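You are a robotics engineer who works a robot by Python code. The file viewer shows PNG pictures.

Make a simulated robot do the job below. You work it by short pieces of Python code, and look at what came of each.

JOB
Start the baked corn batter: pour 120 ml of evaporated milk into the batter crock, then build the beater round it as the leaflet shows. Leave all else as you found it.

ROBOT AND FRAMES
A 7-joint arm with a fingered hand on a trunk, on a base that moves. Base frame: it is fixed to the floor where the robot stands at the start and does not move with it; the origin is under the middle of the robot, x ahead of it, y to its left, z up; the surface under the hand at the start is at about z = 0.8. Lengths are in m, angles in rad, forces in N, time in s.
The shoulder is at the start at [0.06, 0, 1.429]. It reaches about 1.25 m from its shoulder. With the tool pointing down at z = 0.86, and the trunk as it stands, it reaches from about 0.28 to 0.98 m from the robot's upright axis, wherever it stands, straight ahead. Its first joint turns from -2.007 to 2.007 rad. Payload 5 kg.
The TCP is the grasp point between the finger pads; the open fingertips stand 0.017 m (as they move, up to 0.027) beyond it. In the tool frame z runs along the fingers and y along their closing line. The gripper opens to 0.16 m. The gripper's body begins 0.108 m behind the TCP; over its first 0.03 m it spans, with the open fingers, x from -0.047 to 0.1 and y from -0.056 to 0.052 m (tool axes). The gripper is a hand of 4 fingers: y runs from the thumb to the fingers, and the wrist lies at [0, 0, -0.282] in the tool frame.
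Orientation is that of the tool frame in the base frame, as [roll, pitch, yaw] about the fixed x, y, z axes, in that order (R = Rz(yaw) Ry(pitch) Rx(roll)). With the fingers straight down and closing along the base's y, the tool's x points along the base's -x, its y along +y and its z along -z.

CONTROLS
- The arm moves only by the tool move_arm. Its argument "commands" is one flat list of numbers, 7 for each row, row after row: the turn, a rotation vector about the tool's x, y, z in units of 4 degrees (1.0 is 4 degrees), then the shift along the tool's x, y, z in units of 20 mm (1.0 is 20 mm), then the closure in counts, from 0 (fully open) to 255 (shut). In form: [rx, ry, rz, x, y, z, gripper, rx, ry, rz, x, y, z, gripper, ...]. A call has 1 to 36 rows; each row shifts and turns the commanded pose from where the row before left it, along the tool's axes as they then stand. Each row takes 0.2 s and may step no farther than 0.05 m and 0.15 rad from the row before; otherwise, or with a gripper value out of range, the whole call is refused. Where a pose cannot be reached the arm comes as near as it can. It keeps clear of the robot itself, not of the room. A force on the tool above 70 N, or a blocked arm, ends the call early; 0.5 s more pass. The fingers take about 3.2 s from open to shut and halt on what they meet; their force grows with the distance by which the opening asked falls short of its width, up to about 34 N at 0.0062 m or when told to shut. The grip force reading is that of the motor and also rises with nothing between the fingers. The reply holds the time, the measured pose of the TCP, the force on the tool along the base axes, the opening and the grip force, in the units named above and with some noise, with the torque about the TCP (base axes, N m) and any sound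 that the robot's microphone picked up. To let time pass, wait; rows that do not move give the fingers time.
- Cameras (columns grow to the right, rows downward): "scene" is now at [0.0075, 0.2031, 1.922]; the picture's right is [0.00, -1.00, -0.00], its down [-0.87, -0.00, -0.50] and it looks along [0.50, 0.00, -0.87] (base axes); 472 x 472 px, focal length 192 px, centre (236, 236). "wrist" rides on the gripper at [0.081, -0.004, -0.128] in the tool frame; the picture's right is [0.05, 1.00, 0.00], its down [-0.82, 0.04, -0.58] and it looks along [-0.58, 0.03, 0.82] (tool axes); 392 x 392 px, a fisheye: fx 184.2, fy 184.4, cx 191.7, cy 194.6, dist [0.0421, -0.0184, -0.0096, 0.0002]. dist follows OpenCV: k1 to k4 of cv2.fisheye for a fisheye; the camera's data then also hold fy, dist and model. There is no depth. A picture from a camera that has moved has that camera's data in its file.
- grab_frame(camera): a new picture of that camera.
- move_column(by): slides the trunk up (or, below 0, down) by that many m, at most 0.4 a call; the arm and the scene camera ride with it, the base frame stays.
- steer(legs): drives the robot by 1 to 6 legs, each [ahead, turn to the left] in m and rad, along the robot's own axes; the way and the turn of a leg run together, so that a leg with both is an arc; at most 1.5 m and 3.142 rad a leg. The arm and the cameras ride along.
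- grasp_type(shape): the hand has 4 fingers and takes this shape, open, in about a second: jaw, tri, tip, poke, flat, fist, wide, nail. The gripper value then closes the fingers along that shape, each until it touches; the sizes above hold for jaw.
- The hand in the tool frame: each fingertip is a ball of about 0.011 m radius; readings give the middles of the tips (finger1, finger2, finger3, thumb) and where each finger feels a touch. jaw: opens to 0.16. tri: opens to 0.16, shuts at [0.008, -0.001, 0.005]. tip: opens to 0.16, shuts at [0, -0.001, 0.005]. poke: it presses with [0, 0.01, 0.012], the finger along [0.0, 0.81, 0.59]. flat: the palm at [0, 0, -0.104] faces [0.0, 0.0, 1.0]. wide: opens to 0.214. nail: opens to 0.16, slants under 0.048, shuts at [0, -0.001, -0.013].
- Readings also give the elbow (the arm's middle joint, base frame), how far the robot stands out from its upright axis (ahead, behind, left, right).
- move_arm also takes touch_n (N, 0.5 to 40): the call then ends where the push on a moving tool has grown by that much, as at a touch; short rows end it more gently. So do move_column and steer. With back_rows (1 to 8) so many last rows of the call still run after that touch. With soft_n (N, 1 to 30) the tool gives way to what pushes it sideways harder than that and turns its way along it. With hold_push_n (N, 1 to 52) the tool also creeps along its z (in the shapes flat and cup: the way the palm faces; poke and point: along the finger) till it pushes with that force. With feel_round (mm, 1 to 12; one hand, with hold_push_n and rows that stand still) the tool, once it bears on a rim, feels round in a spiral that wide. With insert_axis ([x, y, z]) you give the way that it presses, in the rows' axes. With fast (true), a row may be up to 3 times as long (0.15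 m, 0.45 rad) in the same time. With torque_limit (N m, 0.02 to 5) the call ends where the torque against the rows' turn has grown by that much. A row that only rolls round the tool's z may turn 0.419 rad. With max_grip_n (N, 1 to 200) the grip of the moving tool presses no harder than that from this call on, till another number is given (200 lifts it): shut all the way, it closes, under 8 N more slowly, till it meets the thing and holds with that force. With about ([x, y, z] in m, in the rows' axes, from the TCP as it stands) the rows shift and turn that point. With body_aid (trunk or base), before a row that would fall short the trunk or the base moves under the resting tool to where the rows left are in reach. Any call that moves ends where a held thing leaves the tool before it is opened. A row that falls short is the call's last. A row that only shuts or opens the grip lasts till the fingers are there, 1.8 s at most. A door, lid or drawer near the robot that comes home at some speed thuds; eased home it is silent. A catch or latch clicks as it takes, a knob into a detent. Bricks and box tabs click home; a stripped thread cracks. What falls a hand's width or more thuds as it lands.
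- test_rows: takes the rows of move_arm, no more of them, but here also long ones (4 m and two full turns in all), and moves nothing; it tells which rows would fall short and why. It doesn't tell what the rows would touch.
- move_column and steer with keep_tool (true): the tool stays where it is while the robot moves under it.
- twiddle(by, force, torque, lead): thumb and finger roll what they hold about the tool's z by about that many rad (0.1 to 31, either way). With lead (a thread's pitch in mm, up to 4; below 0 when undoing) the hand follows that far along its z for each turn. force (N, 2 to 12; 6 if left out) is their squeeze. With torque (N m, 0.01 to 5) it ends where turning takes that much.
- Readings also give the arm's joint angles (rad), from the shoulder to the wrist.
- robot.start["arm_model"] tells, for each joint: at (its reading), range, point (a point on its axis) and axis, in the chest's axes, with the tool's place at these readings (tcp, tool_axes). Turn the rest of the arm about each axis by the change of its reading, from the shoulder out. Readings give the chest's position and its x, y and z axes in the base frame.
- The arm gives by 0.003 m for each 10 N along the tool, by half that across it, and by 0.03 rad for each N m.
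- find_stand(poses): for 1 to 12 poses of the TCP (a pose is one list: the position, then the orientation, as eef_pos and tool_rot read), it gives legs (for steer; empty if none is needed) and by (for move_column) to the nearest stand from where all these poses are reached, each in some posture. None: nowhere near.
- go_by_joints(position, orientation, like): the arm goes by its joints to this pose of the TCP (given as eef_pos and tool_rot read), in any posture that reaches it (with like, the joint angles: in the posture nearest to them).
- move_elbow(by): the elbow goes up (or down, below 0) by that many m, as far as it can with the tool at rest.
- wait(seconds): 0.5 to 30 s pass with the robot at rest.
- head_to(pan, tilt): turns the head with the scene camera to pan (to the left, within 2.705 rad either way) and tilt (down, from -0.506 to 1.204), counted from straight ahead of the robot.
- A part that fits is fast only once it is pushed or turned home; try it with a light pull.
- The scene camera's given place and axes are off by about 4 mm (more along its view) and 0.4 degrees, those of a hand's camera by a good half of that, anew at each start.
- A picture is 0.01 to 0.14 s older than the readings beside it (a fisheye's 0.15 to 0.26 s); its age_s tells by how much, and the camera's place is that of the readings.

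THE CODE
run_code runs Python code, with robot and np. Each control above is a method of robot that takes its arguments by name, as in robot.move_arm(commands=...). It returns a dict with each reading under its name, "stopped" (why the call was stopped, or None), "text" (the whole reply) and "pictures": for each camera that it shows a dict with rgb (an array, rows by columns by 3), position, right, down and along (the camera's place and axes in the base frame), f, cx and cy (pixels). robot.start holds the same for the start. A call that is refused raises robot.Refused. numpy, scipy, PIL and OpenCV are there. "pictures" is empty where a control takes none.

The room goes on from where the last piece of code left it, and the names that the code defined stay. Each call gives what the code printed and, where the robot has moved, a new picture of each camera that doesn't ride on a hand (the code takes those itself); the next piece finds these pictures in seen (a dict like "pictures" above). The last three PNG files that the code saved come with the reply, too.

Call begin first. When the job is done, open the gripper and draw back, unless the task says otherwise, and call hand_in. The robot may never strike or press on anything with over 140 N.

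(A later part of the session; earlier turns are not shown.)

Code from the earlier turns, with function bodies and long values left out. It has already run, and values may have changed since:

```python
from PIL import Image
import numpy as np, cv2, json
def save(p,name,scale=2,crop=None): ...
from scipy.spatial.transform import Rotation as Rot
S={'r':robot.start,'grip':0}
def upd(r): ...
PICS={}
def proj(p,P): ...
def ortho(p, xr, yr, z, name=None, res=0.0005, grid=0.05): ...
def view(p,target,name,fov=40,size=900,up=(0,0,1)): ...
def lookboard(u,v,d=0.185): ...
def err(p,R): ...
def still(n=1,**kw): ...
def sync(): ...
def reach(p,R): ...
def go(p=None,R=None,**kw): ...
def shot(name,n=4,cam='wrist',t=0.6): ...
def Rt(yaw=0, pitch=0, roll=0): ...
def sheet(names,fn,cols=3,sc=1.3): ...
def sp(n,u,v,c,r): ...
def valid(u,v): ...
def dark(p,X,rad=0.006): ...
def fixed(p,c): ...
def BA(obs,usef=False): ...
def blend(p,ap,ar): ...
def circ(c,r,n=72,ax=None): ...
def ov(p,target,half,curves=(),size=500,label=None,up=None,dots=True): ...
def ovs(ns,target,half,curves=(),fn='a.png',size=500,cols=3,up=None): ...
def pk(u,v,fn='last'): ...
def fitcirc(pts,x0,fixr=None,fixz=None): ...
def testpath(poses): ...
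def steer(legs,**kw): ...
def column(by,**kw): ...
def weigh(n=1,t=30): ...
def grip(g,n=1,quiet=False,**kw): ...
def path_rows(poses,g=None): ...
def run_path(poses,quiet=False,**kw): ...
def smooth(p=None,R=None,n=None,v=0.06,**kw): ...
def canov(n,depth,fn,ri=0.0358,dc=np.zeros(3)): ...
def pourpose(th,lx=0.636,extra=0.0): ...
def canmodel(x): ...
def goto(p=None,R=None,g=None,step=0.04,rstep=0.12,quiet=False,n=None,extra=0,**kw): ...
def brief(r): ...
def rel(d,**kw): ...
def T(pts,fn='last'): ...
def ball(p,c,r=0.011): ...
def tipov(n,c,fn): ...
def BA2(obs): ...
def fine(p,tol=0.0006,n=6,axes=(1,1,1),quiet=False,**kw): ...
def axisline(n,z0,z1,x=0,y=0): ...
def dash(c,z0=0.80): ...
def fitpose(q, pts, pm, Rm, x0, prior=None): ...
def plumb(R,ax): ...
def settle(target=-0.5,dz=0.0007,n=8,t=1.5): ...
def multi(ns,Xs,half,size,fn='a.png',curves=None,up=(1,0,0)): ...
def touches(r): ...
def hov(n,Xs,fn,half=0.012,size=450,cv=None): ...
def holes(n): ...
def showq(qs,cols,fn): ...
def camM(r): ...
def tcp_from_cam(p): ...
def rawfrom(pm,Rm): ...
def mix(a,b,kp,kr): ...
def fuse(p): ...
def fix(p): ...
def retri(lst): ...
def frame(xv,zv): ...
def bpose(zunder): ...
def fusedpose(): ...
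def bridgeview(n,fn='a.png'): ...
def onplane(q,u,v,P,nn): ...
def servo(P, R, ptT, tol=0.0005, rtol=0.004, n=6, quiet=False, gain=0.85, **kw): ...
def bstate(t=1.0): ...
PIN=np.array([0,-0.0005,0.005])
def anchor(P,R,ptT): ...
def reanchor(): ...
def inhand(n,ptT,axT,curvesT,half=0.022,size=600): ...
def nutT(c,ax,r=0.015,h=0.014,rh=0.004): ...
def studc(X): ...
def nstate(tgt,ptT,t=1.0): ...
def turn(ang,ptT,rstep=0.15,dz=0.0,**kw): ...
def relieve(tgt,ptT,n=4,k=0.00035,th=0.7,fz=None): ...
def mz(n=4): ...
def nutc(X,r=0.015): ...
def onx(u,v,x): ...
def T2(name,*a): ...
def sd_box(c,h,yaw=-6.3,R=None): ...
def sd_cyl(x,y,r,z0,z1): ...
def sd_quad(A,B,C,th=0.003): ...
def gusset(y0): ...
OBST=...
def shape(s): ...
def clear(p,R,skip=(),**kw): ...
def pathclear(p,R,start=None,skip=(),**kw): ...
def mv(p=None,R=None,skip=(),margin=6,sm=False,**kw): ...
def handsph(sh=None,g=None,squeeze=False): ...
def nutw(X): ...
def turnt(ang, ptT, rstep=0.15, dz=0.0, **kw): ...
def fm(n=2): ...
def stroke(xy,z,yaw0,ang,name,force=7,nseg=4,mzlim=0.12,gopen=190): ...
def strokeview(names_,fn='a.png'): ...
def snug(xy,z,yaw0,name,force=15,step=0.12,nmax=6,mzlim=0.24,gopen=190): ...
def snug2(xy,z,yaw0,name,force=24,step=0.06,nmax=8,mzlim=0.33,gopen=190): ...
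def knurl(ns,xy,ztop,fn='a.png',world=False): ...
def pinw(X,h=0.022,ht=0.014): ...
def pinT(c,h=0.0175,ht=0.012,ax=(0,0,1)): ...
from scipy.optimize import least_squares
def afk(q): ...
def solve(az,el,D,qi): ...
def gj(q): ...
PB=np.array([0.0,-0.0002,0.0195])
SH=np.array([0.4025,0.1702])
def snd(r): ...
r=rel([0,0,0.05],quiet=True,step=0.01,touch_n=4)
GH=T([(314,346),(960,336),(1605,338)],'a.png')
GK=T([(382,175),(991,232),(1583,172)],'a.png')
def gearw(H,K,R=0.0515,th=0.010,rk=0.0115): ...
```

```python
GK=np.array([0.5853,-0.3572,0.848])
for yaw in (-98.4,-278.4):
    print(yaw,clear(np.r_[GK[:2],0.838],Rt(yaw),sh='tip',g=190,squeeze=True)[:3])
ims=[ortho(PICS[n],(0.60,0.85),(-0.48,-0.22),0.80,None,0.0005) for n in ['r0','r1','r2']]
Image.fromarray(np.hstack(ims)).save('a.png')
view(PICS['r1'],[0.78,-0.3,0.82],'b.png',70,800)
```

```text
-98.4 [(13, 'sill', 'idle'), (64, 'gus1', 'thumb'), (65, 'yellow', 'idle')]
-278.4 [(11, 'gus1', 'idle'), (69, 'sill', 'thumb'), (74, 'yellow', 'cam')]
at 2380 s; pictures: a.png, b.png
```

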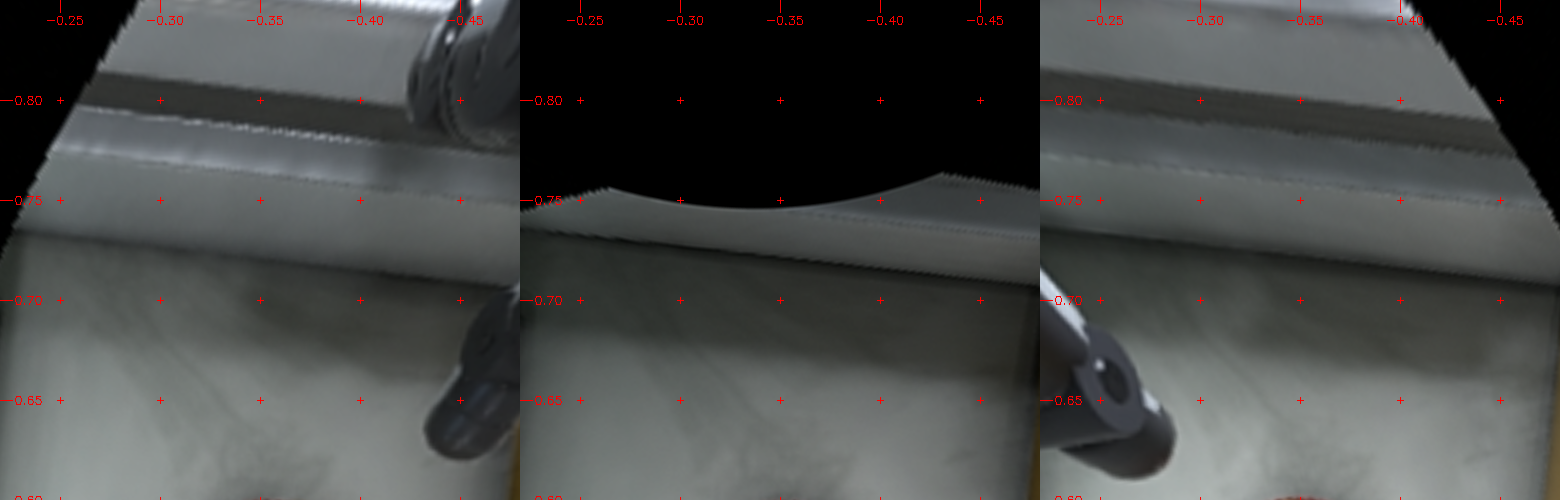

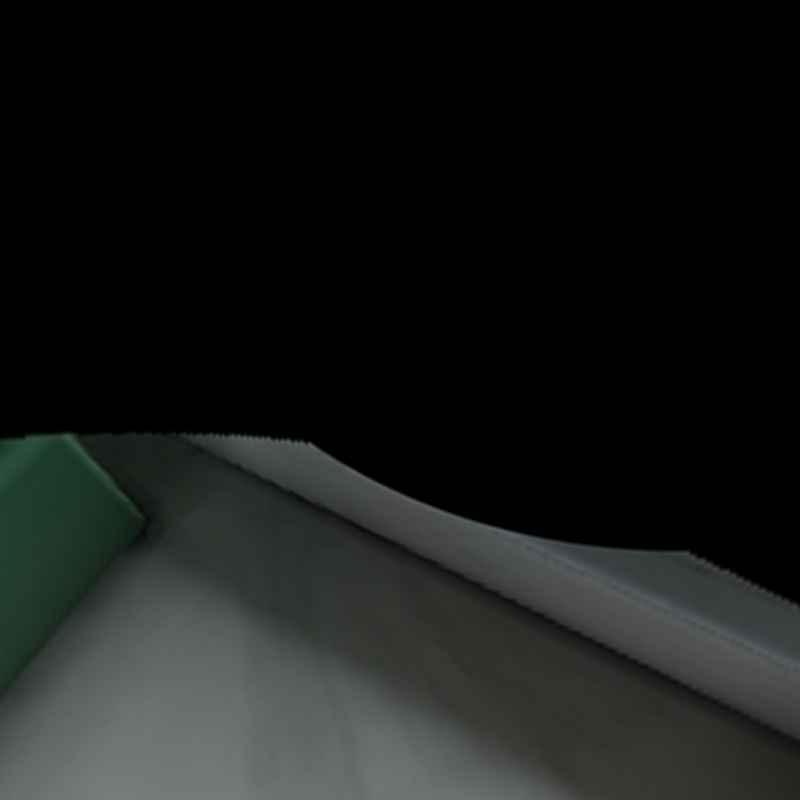

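```python
th=np.radians(-6.3);Rb=Rot.from_rotvec([0,0,th]).as_matrix()
Rg=Rt(-278.4)
mv([0.58,-0.357,0.90],Rt(-230),rstep=0.14);mv([0.585,-0.357,0.90],Rg,rstep=0.14)
grip(185,3,quiet=True)
mv(np.r_[GK[:2],0.875],Rg,step=0.015)
servo(np.r_[GK[:2],0.862],Rg,PIN,tol=0.0007,rtol=0.006,n=3)
shot('r3',6)
ovs(['r3'],np.r_[GK[:2],0.84],0.05,gearw(GH,GK,0.0505,0.01,0.012),'a.png',700,1,up=(1,0,0))
save(PICS['r3'],'b.png',2.2)
```

```text
  servo [ 2.3 -2.6  7.1] [ 2.5 -0.  -2.5]
  servo [-0.3 -1.2  0.7] [ 2.4  0.1 -3.8]
  servo [-0.1  1.1 -0. ] [ 3.  -0.7 -4.6]
  servo [ 0.3  0.9 -0.7] [2.4 1.4 5.4]
at 2390 s; pictures: scene, a.png, b.png
```

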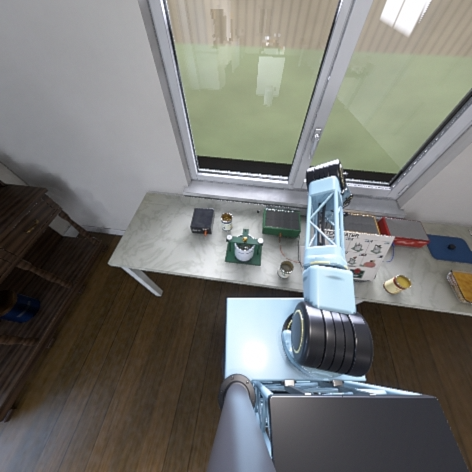

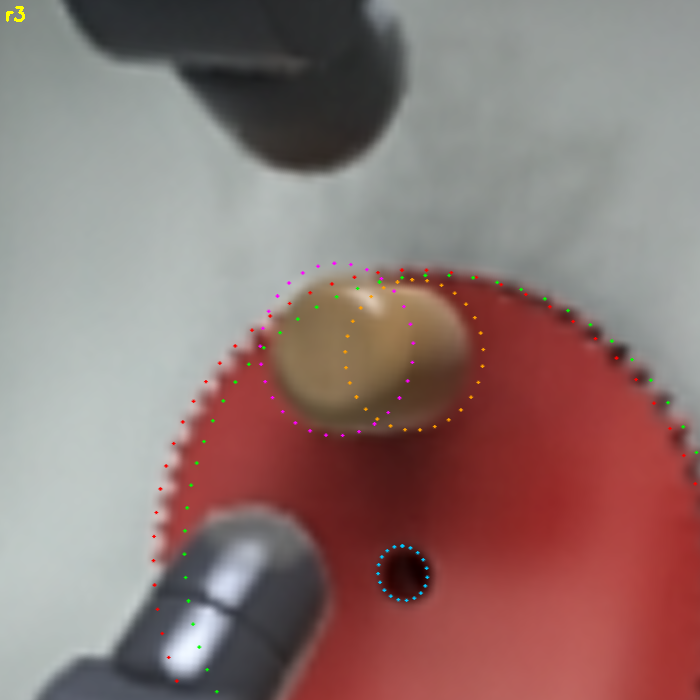

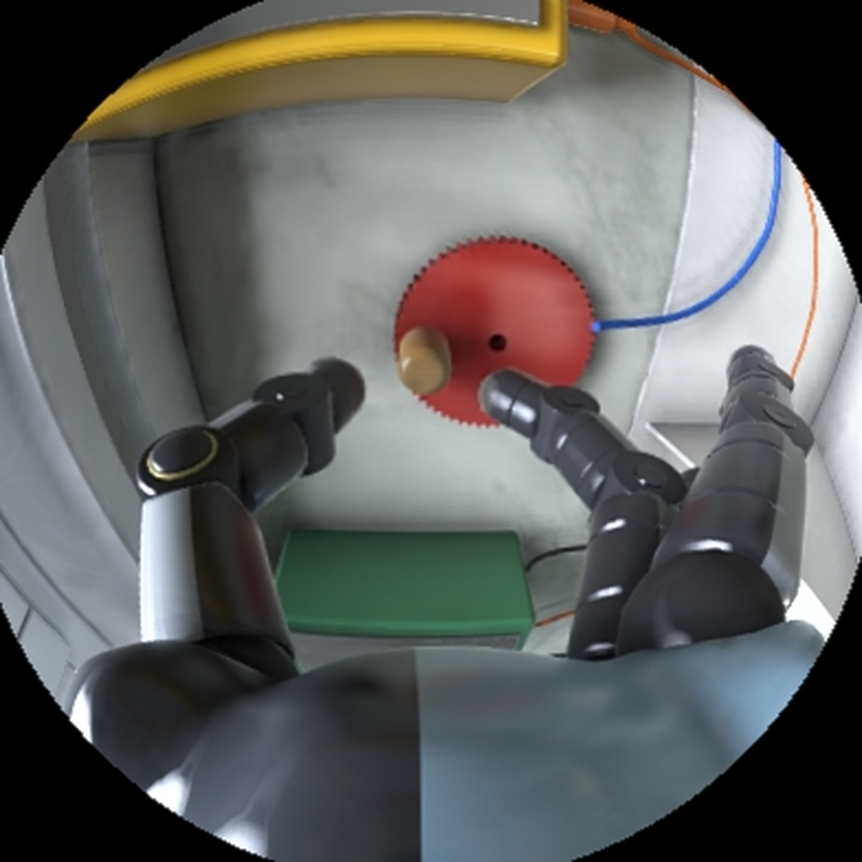

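```python
GK=np.array([0.5850,-0.3575,0.848])
r=rel([-0.0005,-0.001,-0.022],quiet=True,step=0.006,touch_n=4)
e,er=servo(np.r_[GK[:2],0.8365],Rg,PIN,tol=0.0006,rtol=0.007,n=4,gain=0.7,touch_n=4)
F,M=fm();print(F,touches(S['r']))
shot('r4',6)
grip(208,1,quiet=True,max_grip_n=8);grip(232,5,max_grip_n=8)
F,M=fm();print(F,M,touches(S['r']))
shot('r5',6)
ovs(['r4','r5'],np.r_[GK[:2],0.825]-[0.02,0,0],0.06,gearw(GH,GK,0.0505,0.01,0.011),'a.png',700,2,up=(1,0,0))
```

```text
servo [-1.3  0.2  3.4] [2.5 1.2 5. ]
  servo [-0.2  0.2  2.2] [2.5 1.1 4.8]
  servo [-1.2  0.1  0.4] [ 2.5  0.3 -3.7]
  servo [ 0.7 -0.3  0.6] [ 2.1  1.  -3.3]
  servo [ 0.7 -0.3  0.7] [ 2.   0.9 -3.3]
[-0.34 -0.13  0.01] []
time:2401.0 | eef_pos:[0.5852, -0.3574, 0.8417] | tool_rot:[3.141, 0.002, -1.721] | wrist_force:[-0.5, -0.1, -0.3] | mean force:[-0.38, 0.12, 0.17] | moment:[0.02, 0.03, -0.03] | gripper_width:0.0205 | gripper_force:7.6
    ['touch: [-, [0.0005, 0.0107, 0.006], -, [0.0003, -0.0111, 0.0027]]']
   tips [[0.0304, 0.0972, 0.0034], [-0.0003, 0.0186, 0.0063], [-0.0306, 0.0993, 0.0027], [0.0, -0.0221, 0.0027]]
[-0.45  -0.29   0.135] [ 0.005  0.01  -0.01 ] ['touch: [-, [0.0002, 0.0096, 0.0063], -, [-0.0008, -0.0116, 0.0031]]']
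at 2403 s; pictures: scene, a.png
```

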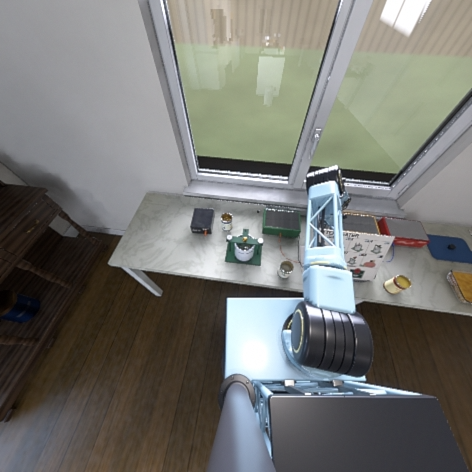

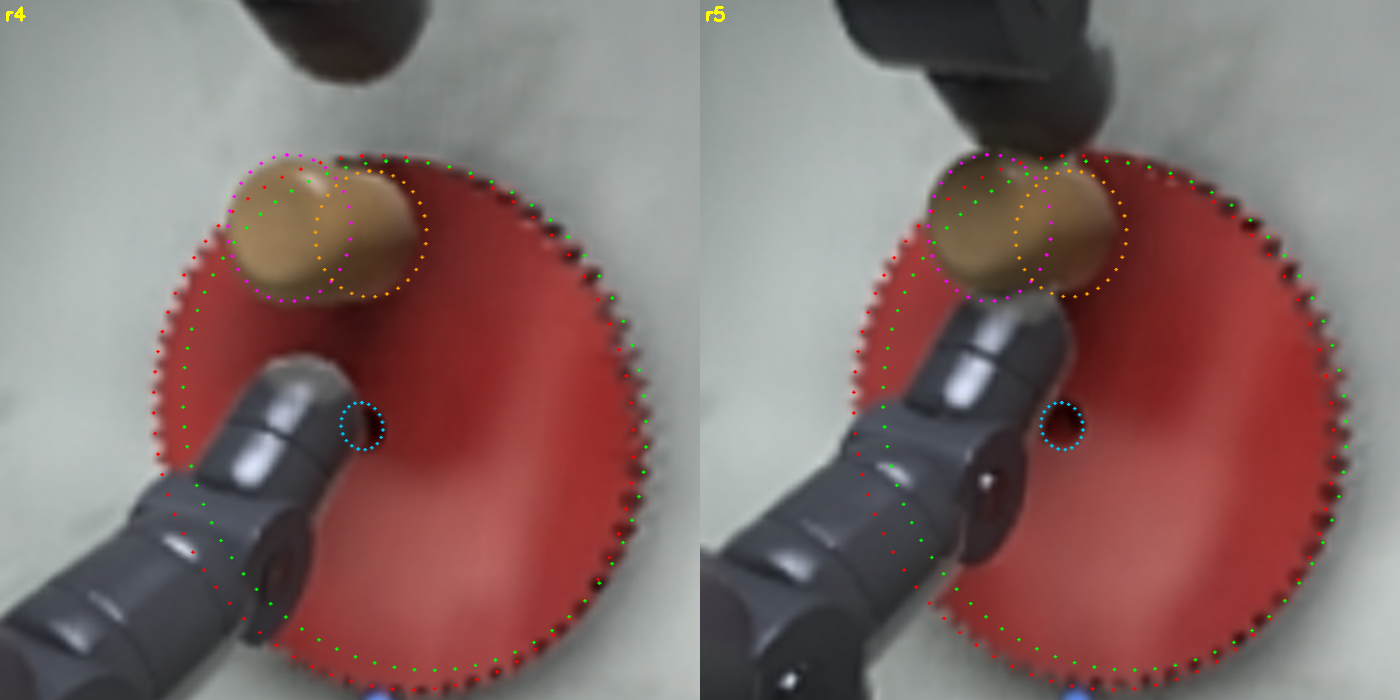

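```python
grip(240,3,max_grip_n=18)
shot('r6',6)
pm,Rm=PICS['r6']['tcp']
GHt=Rm.T@(GH+[0.0007,0,0]-pm);GKt=Rm.T@(GK+[0.0007,0,0]-pm);print(GHt,GKt)
def gearT(H=GHt,K=GKt,ax=(0,0,1)):
    ax=np.array(ax,float)
    return [circ(H,0.0505,72,ax),circ(H,0.0045,20,ax),circ(K+ax*0.003,0.011,30,ax),circ(H+ax*0.010,0.0505,72,ax)]
rel([0,0,0.008],quiet=True,step=0.003)
F,M=fm(6);print(F,M,touches(S['r']))
shot('r7',6)
showq([inhand(n,GHt,0,gearT(),0.06,700) for n in ['r6','r7']],2,'a.png')
```

```text
time:2403.5 | eef_pos:[0.5854, -0.3574, 0.8415] | tool_rot:[3.139, 0.002, -1.721] | wrist_force:[1.0, -0.5, 0.6] | mean force:[0.62, -0.24, 0.03] | moment:[-0.03, 0.06, 0.01] | gripper_width:0.0198 | gripper_force:17.8
    ['touch: [-, [-0.0001, 0.0111, 0.0058], -, [0.0006, -0.0111, 0.0029]]']
   tips [[0.0295, 0.0946, 0.005], [-0.0006, 0.018, 0.0046], [-0.0301, 0.0938, 0.0039], [0.0002, -0.0211, 0.0034]]
[-0.00013486  0.03569426  0.03120652] [ 7.09241226e-05 -3.72423710e-04 -6.84041834e-03]
[-0.07        0.03333333 -2.37333333] [-0.01666667 -0.07833333  0.01333333] ['touch: [-, [-0.0006, 0.011, 0.0057], -, [-0.0005, -0.0094, 0.0039]]']
at 2409 s; pictures: scene, a.png
```

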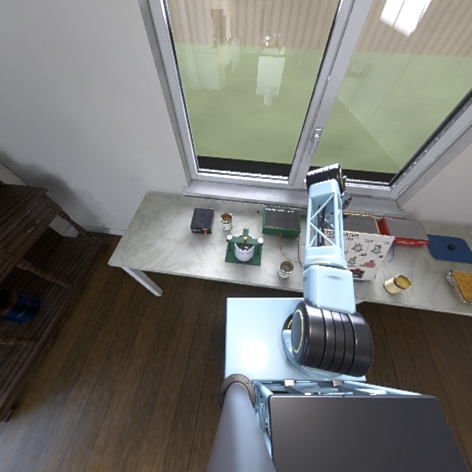

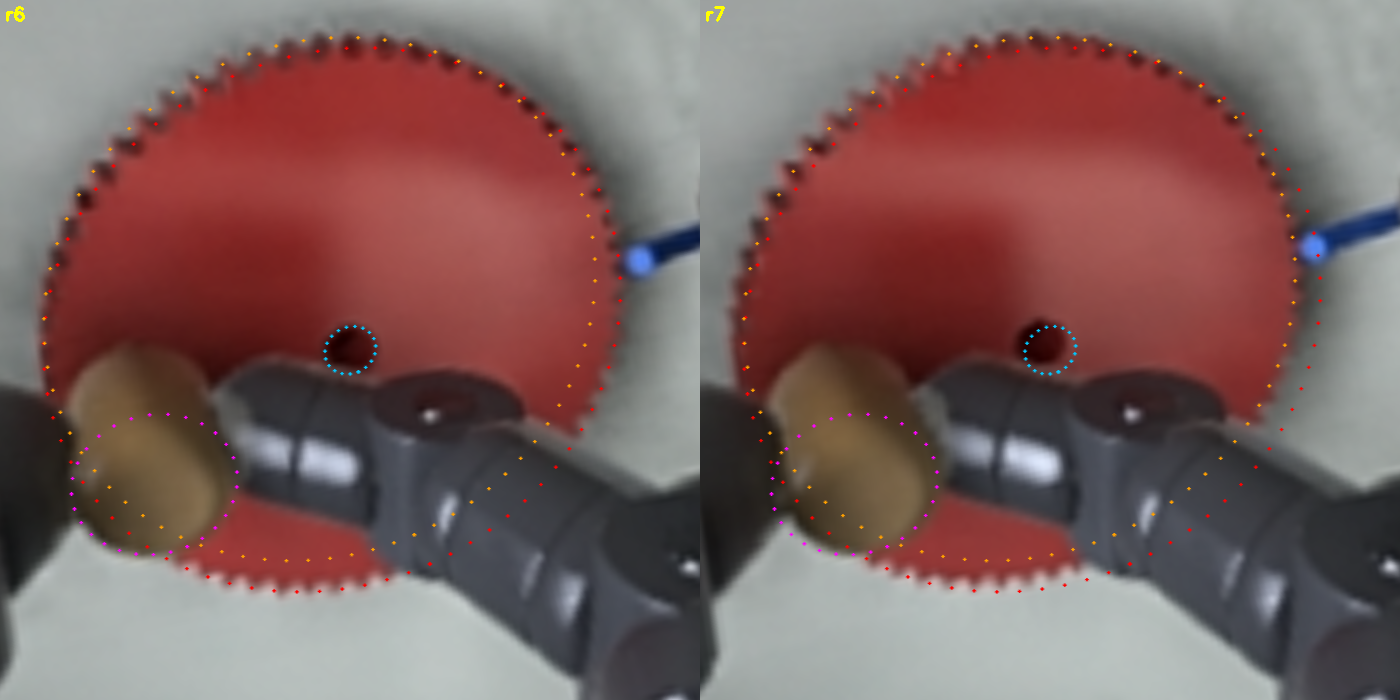

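```python
grip(255,3,max_grip_n=30)
shot('r8',6)
upd(robot.wait(seconds=15));print(S['r']['mean force'],S['r']['moment'],S['r']['gripper_width'],S['r']['gripper_force'],touches(S['r']))
shot('r9',6)
showq([inhand(n,GHt,0,gearT(),0.06,600) for n in ['r7','r8','r9']],3,'a.png')
```

```text
time:2409.5 | eef_pos:[0.5858, -0.3594, 0.8487] | tool_rot:[3.141, 0.002, -1.721] | wrist_force:[-0.2, 0.0, -2.0] | mean force:[0.01, 0.02, -1.83] | moment:[0.01, -0.05, -0.01] | gripper_width:0.0182 | gripper_force:30.0
    ['touch: [-, [-0.0003, 0.0122, 0.0061], -, [-0.0001, -0.0104, 0.0038]]']
   tips [[0.0295, 0.0946, 0.005], [-0.0004, 0.0195, 0.0064], [-0.0301, 0.0952, 0.0042], [-0.0006, -0.0191, 0.003]]
[-0.1, -0.02, -1.89] [0.0, -0.05, -0.01] 0.0182 29.6 ['touch: [-, [0.0005, 0.0118, 0.0051], -, [0.0003, -0.0103, 0.0037]]']
at 2426 s; pictures: scene, a.png
```

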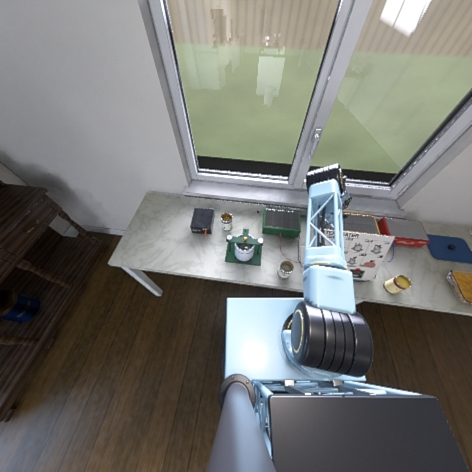

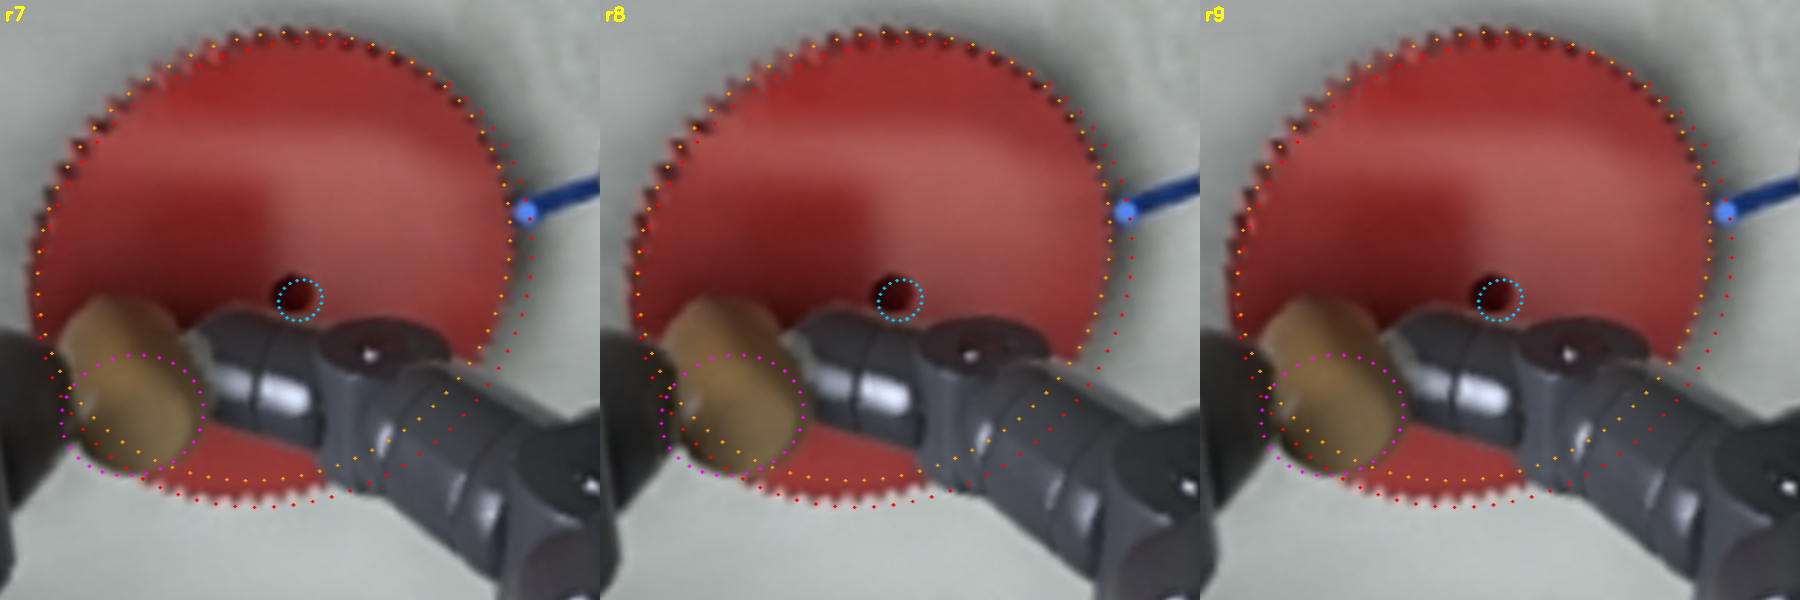

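```python
rel([0,0,0.009],quiet=True,step=0.003)
F,M=fm(6);print(F,M,touches(S['r']))
shot('r10',6)
upd(robot.wait(seconds=15));print(S['r']['mean force'],S['r']['moment'],S['r']['gripper_width'],S['r']['gripper_force'],touches(S['r']),S['r']['eef_pos'])
shot('r11',6)
showq([inhand(n,GHt,0,gearT(),0.06,600) for n in ['r9','r10','r11']],3,'a.png')
```

```text
[-0.16666667  0.08666667 -2.28      ] [ 0.         -0.07333333  0.00166667] ['touch: [-, [0.0006, 0.0125, 0.0051], -, [-0.0004, -0.0093, 0.0039]]']
[0.01, 0.0, -2.41] [-0.01, -0.08, 0.01] 0.0181 30.0 ['touch: [-, [-0.0005, 0.0112, 0.005], -, [0.0002, -0.0095, 0.0041]]'] [0.5853, -0.3578, 0.8574]
at 2446 s; pictures: scene, a.png
```

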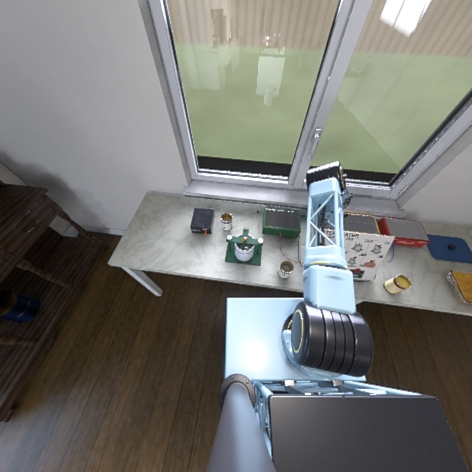

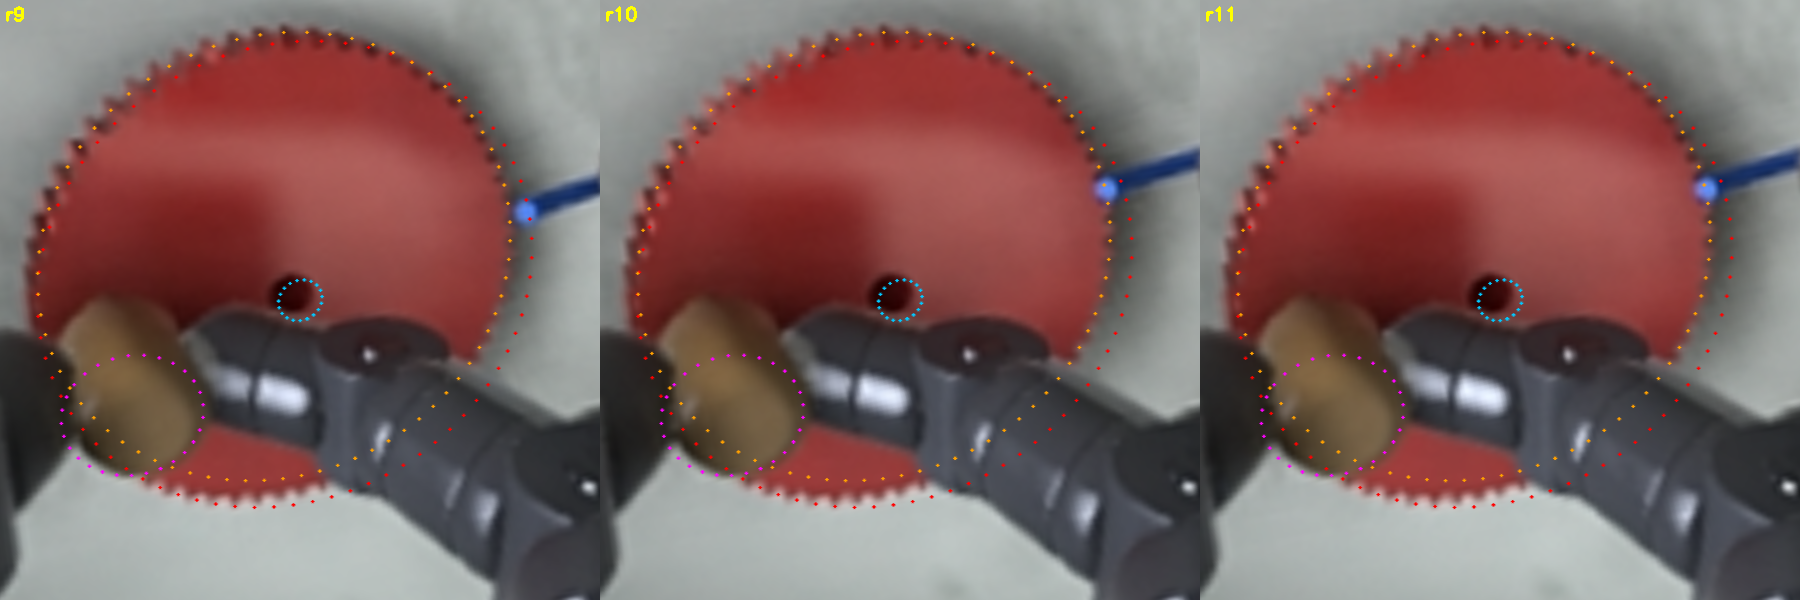

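```python
rel([0.016,0.004,0],quiet=True,step=0.004)
mv([0.60,-0.35,1.06],Rg,sm=True,n=24)
shot('r12',4)
mv([0.56,0.16,1.07],Rt(-275.3),sm=True,n=34)
F,M=fm(4);print(F,M,touches(S['r']),S['r']['gripper_width'])
shot('r13',8)
showq([inhand(n,GHt,0,gearT(),0.06,600) for n in ['r11','r12','r13']],3,'a.png')
```

```text
[ 2.5000e-03  1.4000e-01 -2.5475e+00] [ 0.01   -0.07   -0.0075] ['touch: [-, [0.0002, 0.0106, 0.0045], -, [-0.001, -0.0111, 0.0039]]'] 0.0176
at 2463 s; pictures: scene, a.png
```

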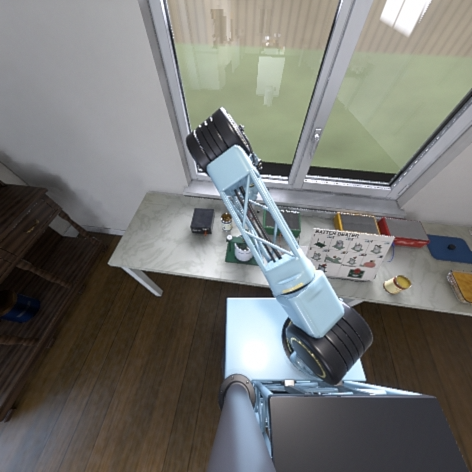

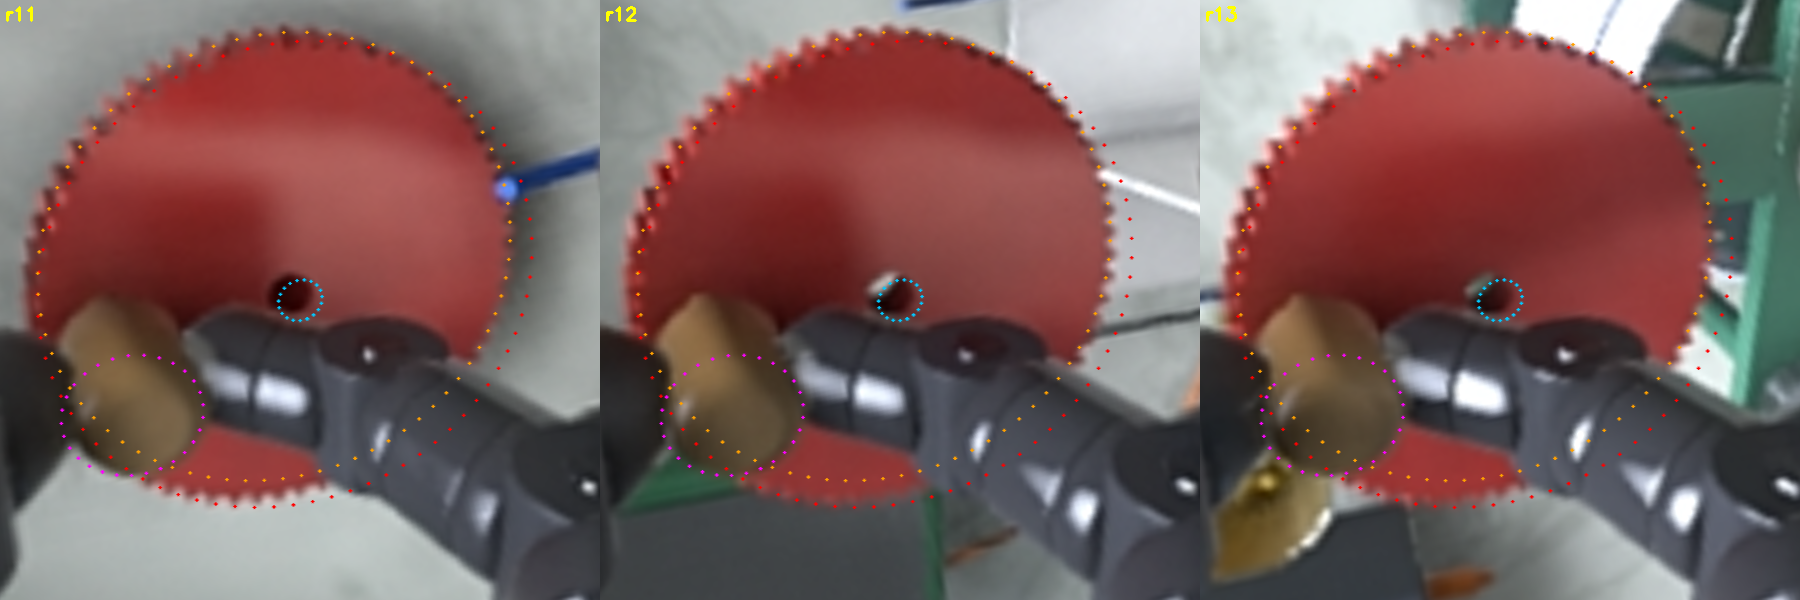

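```python
def gpose(x):
    Rr=Rot.from_rotvec([x[0],x[1],0]).as_matrix();c0=np.array([0,0,0.005])
    return c0+Rr@(GHt-c0)+x[2:5],c0+Rr@(GKt-c0)+x[2:5],Rr[:,2]
def outline(n):
    q=inhand(n,GHt,0,[],0.065,700);im=q['rgb'].astype(float)
    red=(im[...,0]-im[...,1])/(im[...,0]+im[...,1]+20)
    red=cv2.GaussianBlur(red,(0,0),4);pts=[]
    from scipy.ndimage import map_coordinates as mc
    for a in np.radians(np.r_[-8:175:4,248:275:3]):
        rr=np.arange(150,345,0.5);v=mc(red,[350-rr*np.sin(a),350+rr*np.cos(a)],order=1)
        ins=np.median(v[:60]);k=np.where(v>ins*0.5)[0]
        if len(k) and k[-1]<len(rr)-1: pts.append((350+rr[k[-1]]*np.cos(a),350-rr[k[-1]]*np.sin(a)))
    return q,np.array(pts)
def silres(n,q,pts,x,R=0.0497):
    H,K,ax=gpose(x);pm,Rm=PICS[n]['tcp']
    uv=np.vstack([proj(q,pm+circ(H+ax*d,R,200,ax)@Rm.T) for d in(0,0.010)]).astype(np.float32)
    hull=cv2.convexHull(uv)
    return np.array([cv2.pointPolygonTest(hull,(float(u),float(v)),True) for u,v in pts])
FITS={}
for n,hole in [('r6',None),('r11',None),('r13',None)]:
    q,pts=outline(n)
    s=least_squares(lambda x:np.r_[silres(n,q,pts,x),x[2:5]*3000],np.array([0.05,0,0,0,0]),x_scale=[0.01,0.01,0.001,0.001,0.001],diff_step=None,loss='soft_l1',jac=lambda x:np.array([(np.r_[silres(n,q,pts,x+d),(x+d)[2:5]*3000]-np.r_[silres(n,q,pts,x-d),(x-d)[2:5]*3000])/(2*np.abs(d).sum()) for d in np.diag([0.003,0.003,0.0002,0.0002,0.0002])]).T)
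    FITS[n]=s.x;print(n,np.degrees(s.x[:2]).round(2),(s.x[2:]*1000).round(2),np.std(s.fun).round(2),gpose(s.x)[0].round(4))
showq([inhand(n,GHt,0,gearT(*gpose(FITS[n])),0.06,600) for n in ['r6','r11','r13']],3,'a.png')
```

```text
r6 [3.02 3.36] [-0.63  1.74 -5.67] 3.04 [0.0008 0.036  0.0273]
r11 [6.73 2.01] [ 0.21  2.49 -3.69] 3.14 [0.0011 0.0349 0.0315]
r13 [6.45 1.39] [-0.71  1.52 -4.13] 23.66 [-0.0002  0.034   0.0309]
at 2463 s; pictures: a.png
```

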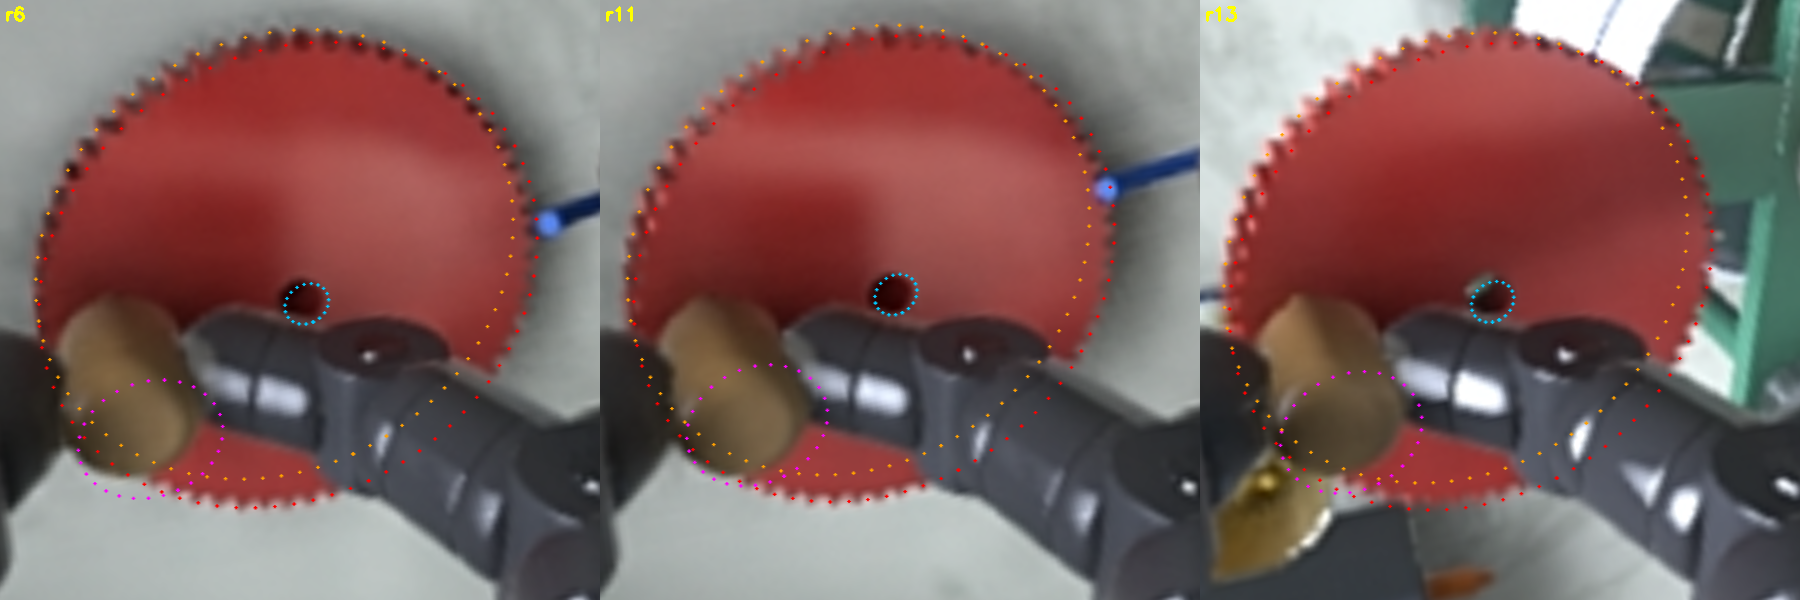

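```python
PN=np.array([0.4663,0.1644])
def pinmodel(xy,z0=0.965,z1=0.985): return [circ(np.r_[xy,z0],0.004,24),circ(np.r_[xy,z1-0.004],0.004,24),circ(np.r_[xy,z1],0.0015,14)]
ovs(['k0','k1','k2','k3','k4','k5','m2','q18'],np.r_[PN,0.975],0.018,pinmodel(PN),'a.png',400,4,up=(0,0,1))
```

```text
at 2463 s; pictures: a.png
```

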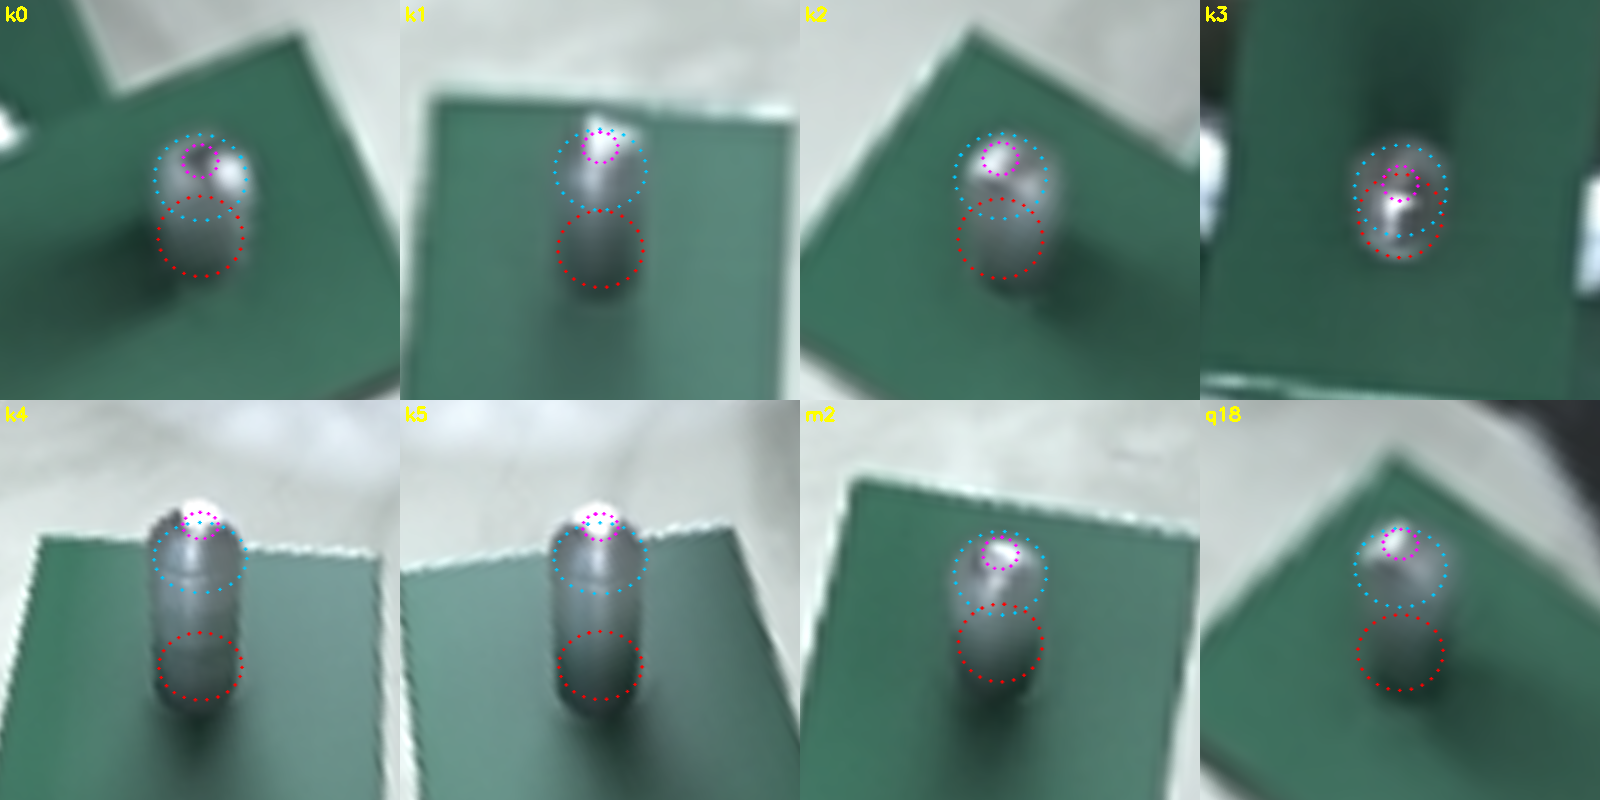

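```python
PN=np.array([0.4662,0.1643])
xg=np.array([np.radians(4.5),0,0,0,0]);Hh,Kh,axh=gpose(xg);HB=Hh+0.010*axh;print(Hh,HB)
Rgl=Rt(-275.3)@Rot.from_rotvec([xg[0],0,0]).as_matrix().T
print(Rgl@axh, clear(np.r_[PN,0.965]-Rgl@HB,Rgl)[:3])
mv(np.r_[PN,1.02]-Rgl@HB,Rgl,sm=True,n=20)
mv(np.r_[PN,1.0]-Rgl@HB,Rgl,sm=True,n=10)
servo(np.r_[PN,0.995],Rgl,HB,tol=0.0006,rtol=0.006,n=4,gain=0.6)
shot('r14',8)
showq([inhand('r14',GHt,0,gearT(Hh,Kh,axh),0.07,800),inhand('r14',Hh,0,gearT(Hh,Kh,axh)[1:2],0.015,800)],2,'a.png')
```

```text
[-0.00013486  0.03352808  0.03392628] [-0.00013486  0.03274349  0.04389545]
[-2.28514205e-18  9.99904677e-19 -1.00000000e+00] [(8, 'pin', 'finger'), (18, 'shaft', 'idle'), (24, 'barm', 'finger')]
  servo [ 2.1 -0.7  4.2] [-2.2 -2.7 -1.2]
  servo [1.3 0.7 2.1] [-1.8 -2.4 -1.5]
  servo [ 0.4 -0.2  0.8] [-1.8 -2.  -1.6]
  servo [ 0.4 -0.2  0.8] [-1.8 -2.  -1.5]
  servo [0.7 0.7 0.3] [-2.2 -2.7 -2.4]
at 2474 s; pictures: scene, a.png
```

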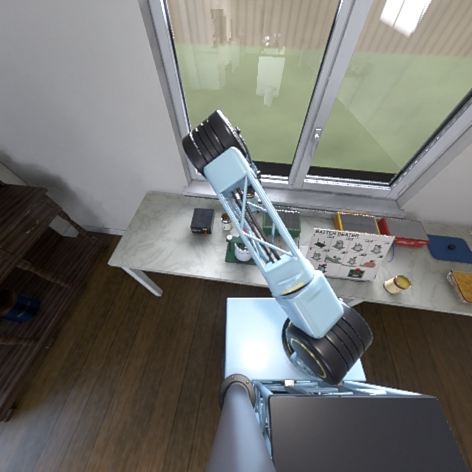

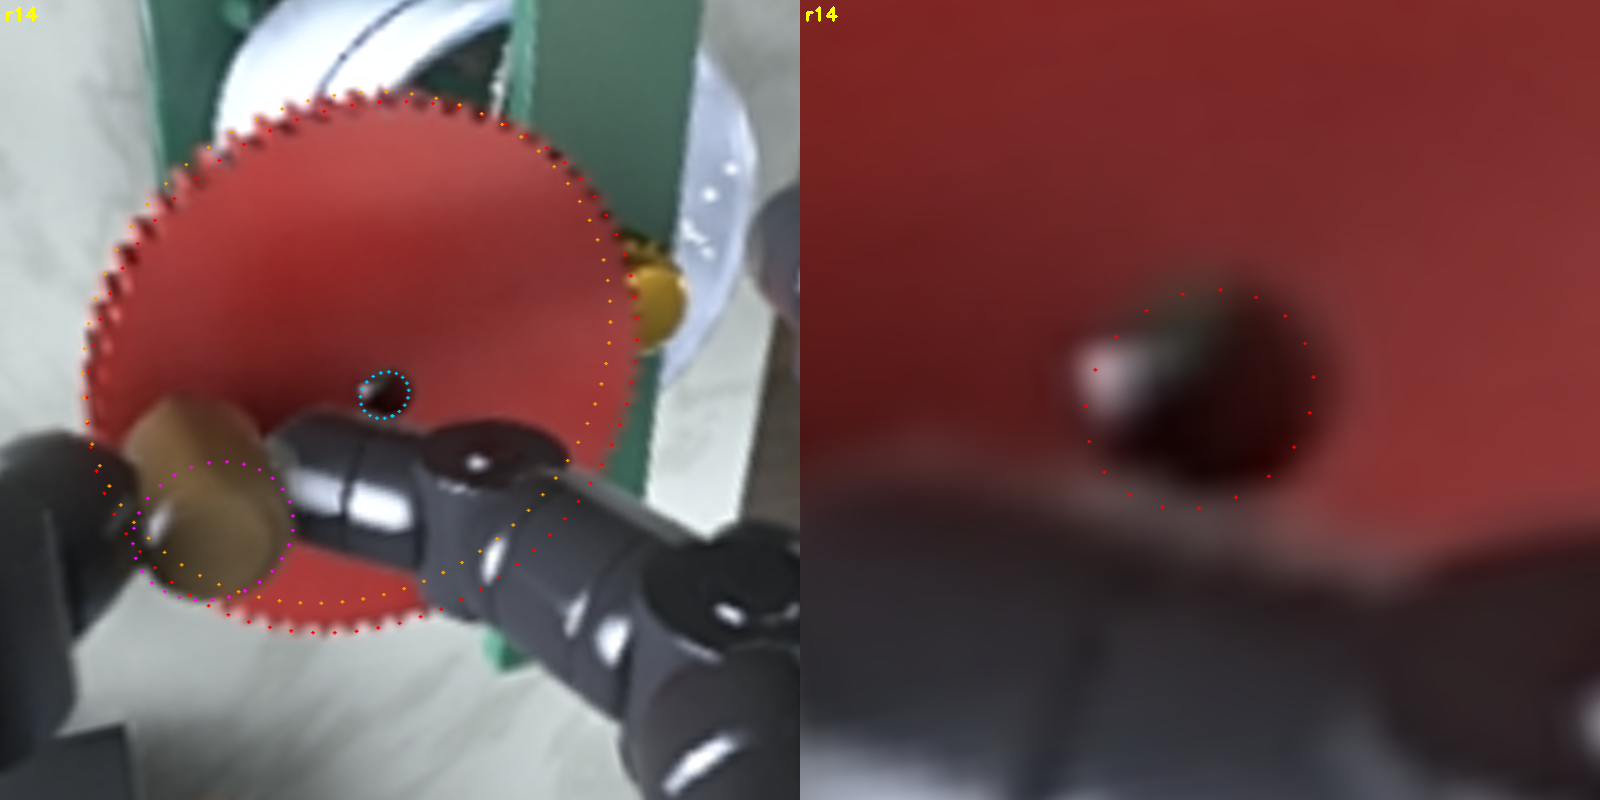

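```python
HB=HB+[0.0005,0,0]
rel([-0.0005,0.0,-0.006],quiet=True,step=0.003,touch_n=4)
for i in range(18):
    r=rel([0,0,-0.0015],quiet=True,touch_n=5);snd(r)
    r,e=nstate(np.r_[PN,0.965],HB);snd(r)
    F=np.array(r['mean force'])
    if np.linalg.norm(F[:2])>3 or F[2]>0.3 or e[2]<-0.002:break
shot('r15',8)
showq([inhand('r15',GHt,0,gearT(Hh,Kh,axh),0.07,800),inhand('r15',Hh,0,gearT(Hh,Kh,axh)[1:2],0.015,800)],2,'a.png')
```

```text
[-0.7 -0.5 23. ] [-0.08, -0.04, -2.63] [0.0, -0.09, 0.0] 0.0178 29.7 ['touch: [-, [-0.0007, 0.0111, 0.0043], -, [-0.0006, -0.0107, 0.0035]]']
[-1.  -0.4 21.5] [0.14, -0.03, -2.45] [-0.01, -0.1, -0.01] 0.0178 30.0 ['touch: [-, [-0.0002, 0.0112, 0.0056], -, [-0.0004, -0.012, 0.0038]]']
[-0.2  0.1 20.2] [0.0, 0.05, -2.48] [-0.04, -0.1, 0.0] 0.0178 29.7 ['touch: [-, [-0.0007, 0.0112, 0.0046], -, [-0.0011, -0.01, 0.0043]]']
[-1.3  1.4 19. ] [0.0, -0.13, -2.24] [0.04, -0.08, 0.0] 0.0178 29.8 ['touch: [-, [0.0002, 0.0106, 0.0052], -, [-0.0006, -0.0111, 0.003]]']
[-0.1 -0.4 18.8] [0.32, -0.17, -2.49] [0.04, -0.08, 0.01] 0.0178 29.7 ['touch: [-, [-0.0004, 0.0116, 0.0049], -, [-0.0011, -0.01, 0.0034]]']
[-1.1 -0.4 17.7] [0.03, 0.12, -2.45] [0.0, -0.08, -0.03] 0.0178 30.1 ['touch: [-, [-0.0004, 0.0114, 0.0052], -, [-0.0014, -0.0099, 0.0029]]']
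[-0.3 -0.5 15. ] [0.06, 0.15, -2.26] [-0.03, -0.06, 0.0] 0.0178 30.4 ['touch: [-, [-0.0005, 0.0102, 0.005], -, [-0.0011, -0.0104, 0.0044]]']
[ 0.1 -0.4 11.6] [-0.08, -0.26, -2.63] [0.03, -0.05, 0.01] 0.0178 29.6 ['touch: [-, [0.0004, 0.011, 0.0055], -, [-0.0016, -0.0105, 0.0041]]']
[-0.5 -0.5  9.8] [0.34, 0.06, -2.66] [0.0, -0.06, -0.02] 0.0178 30.5 ['touch: [-, [0.0003, 0.0106, 0.0053], -, [-0.0005, -0.0102, 0.0035]]']
[ 0.1 -0.6  8.9] [0.13, 0.25, -2.22] [-0.02, -0.09, -0.03] 0.0178 30.6 ['touch: [-, [0.0, 0.0105, 0.0051], -, [-0.0009, -0.0098, 0.0038]]']
[-0.4 -1.   7. ] [0.06, 0.05, -2.39] [-0.01, -0.07, -0.01] 0.0178 30.2 ['touch: [-, [-0.0003, 0.0108, 0.0049], -, [-0.0008, -0.0097, 0.0036]]']
[-0.8 -0.4  6.5] [-0.29, 0.36, -2.46] [-0.03, -0.13, -0.02] 0.0178 30.0 ['touch: [-, [-0.0001, 0.0106, 0.0054], -, [0.0, -0.0102, 0.0046]]']
[-0.3 -0.   5.5] [0.28, -0.44, -2.72] [0.01, -0.11, -0.02] 0.0178 30.1 ['touch: [-, [0.0006, 0.0109, 0.0052], -, [-0.0009, -0.0098, 0.004]]']
[ 0.  -0.8  3.9] [-0.14, -0.05, -2.56] [0.0, -0.1, 0.03] 0.0178 29.8 ['touch: [-, [0.0, 0.0108, 0.0048], -, [-0.001, -0.0098, 0.0037]]']
[ 0.3 -1.5  2.6] [-0.75, 0.33, -2.83] [0.01, -0.05, 0.01] 0.0178 30.3 ['touch: [-, [0.0002, 0.0113, 0.0057], -, [-0.0008, -0.0092, 0.0042]]']
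[-0.7 -0.7  0.7] [-0.11, -0.07, -2.53] [-0.03, -0.09, -0.03] 0.0178 30.0 ['touch: [-, [-0.0002, 0.0106, 0.0042], -, [-0.0011, -0.0102, 0.0043]]']
[-1.2 -0.1  1. ] [0.27, -0.21, 0.04] [0.02, -0.02, 0.02] 0.0179 30.4 ['touch: [-, [-0.0001, 0.0109, 0.005], -, [-0.0008, -0.0098, 0.0041]]']
[-1.4 -0.1  0.7] [0.42, -0.75, 2.93] [0.03, -0.02, 0.0] 0.0179 29.8 ['touch: [-, [0.0003, 0.0111, 0.0048], -, [-0.001, -0.0104, 0.0038]]']
at 2505 s; pictures: scene, a.png
```

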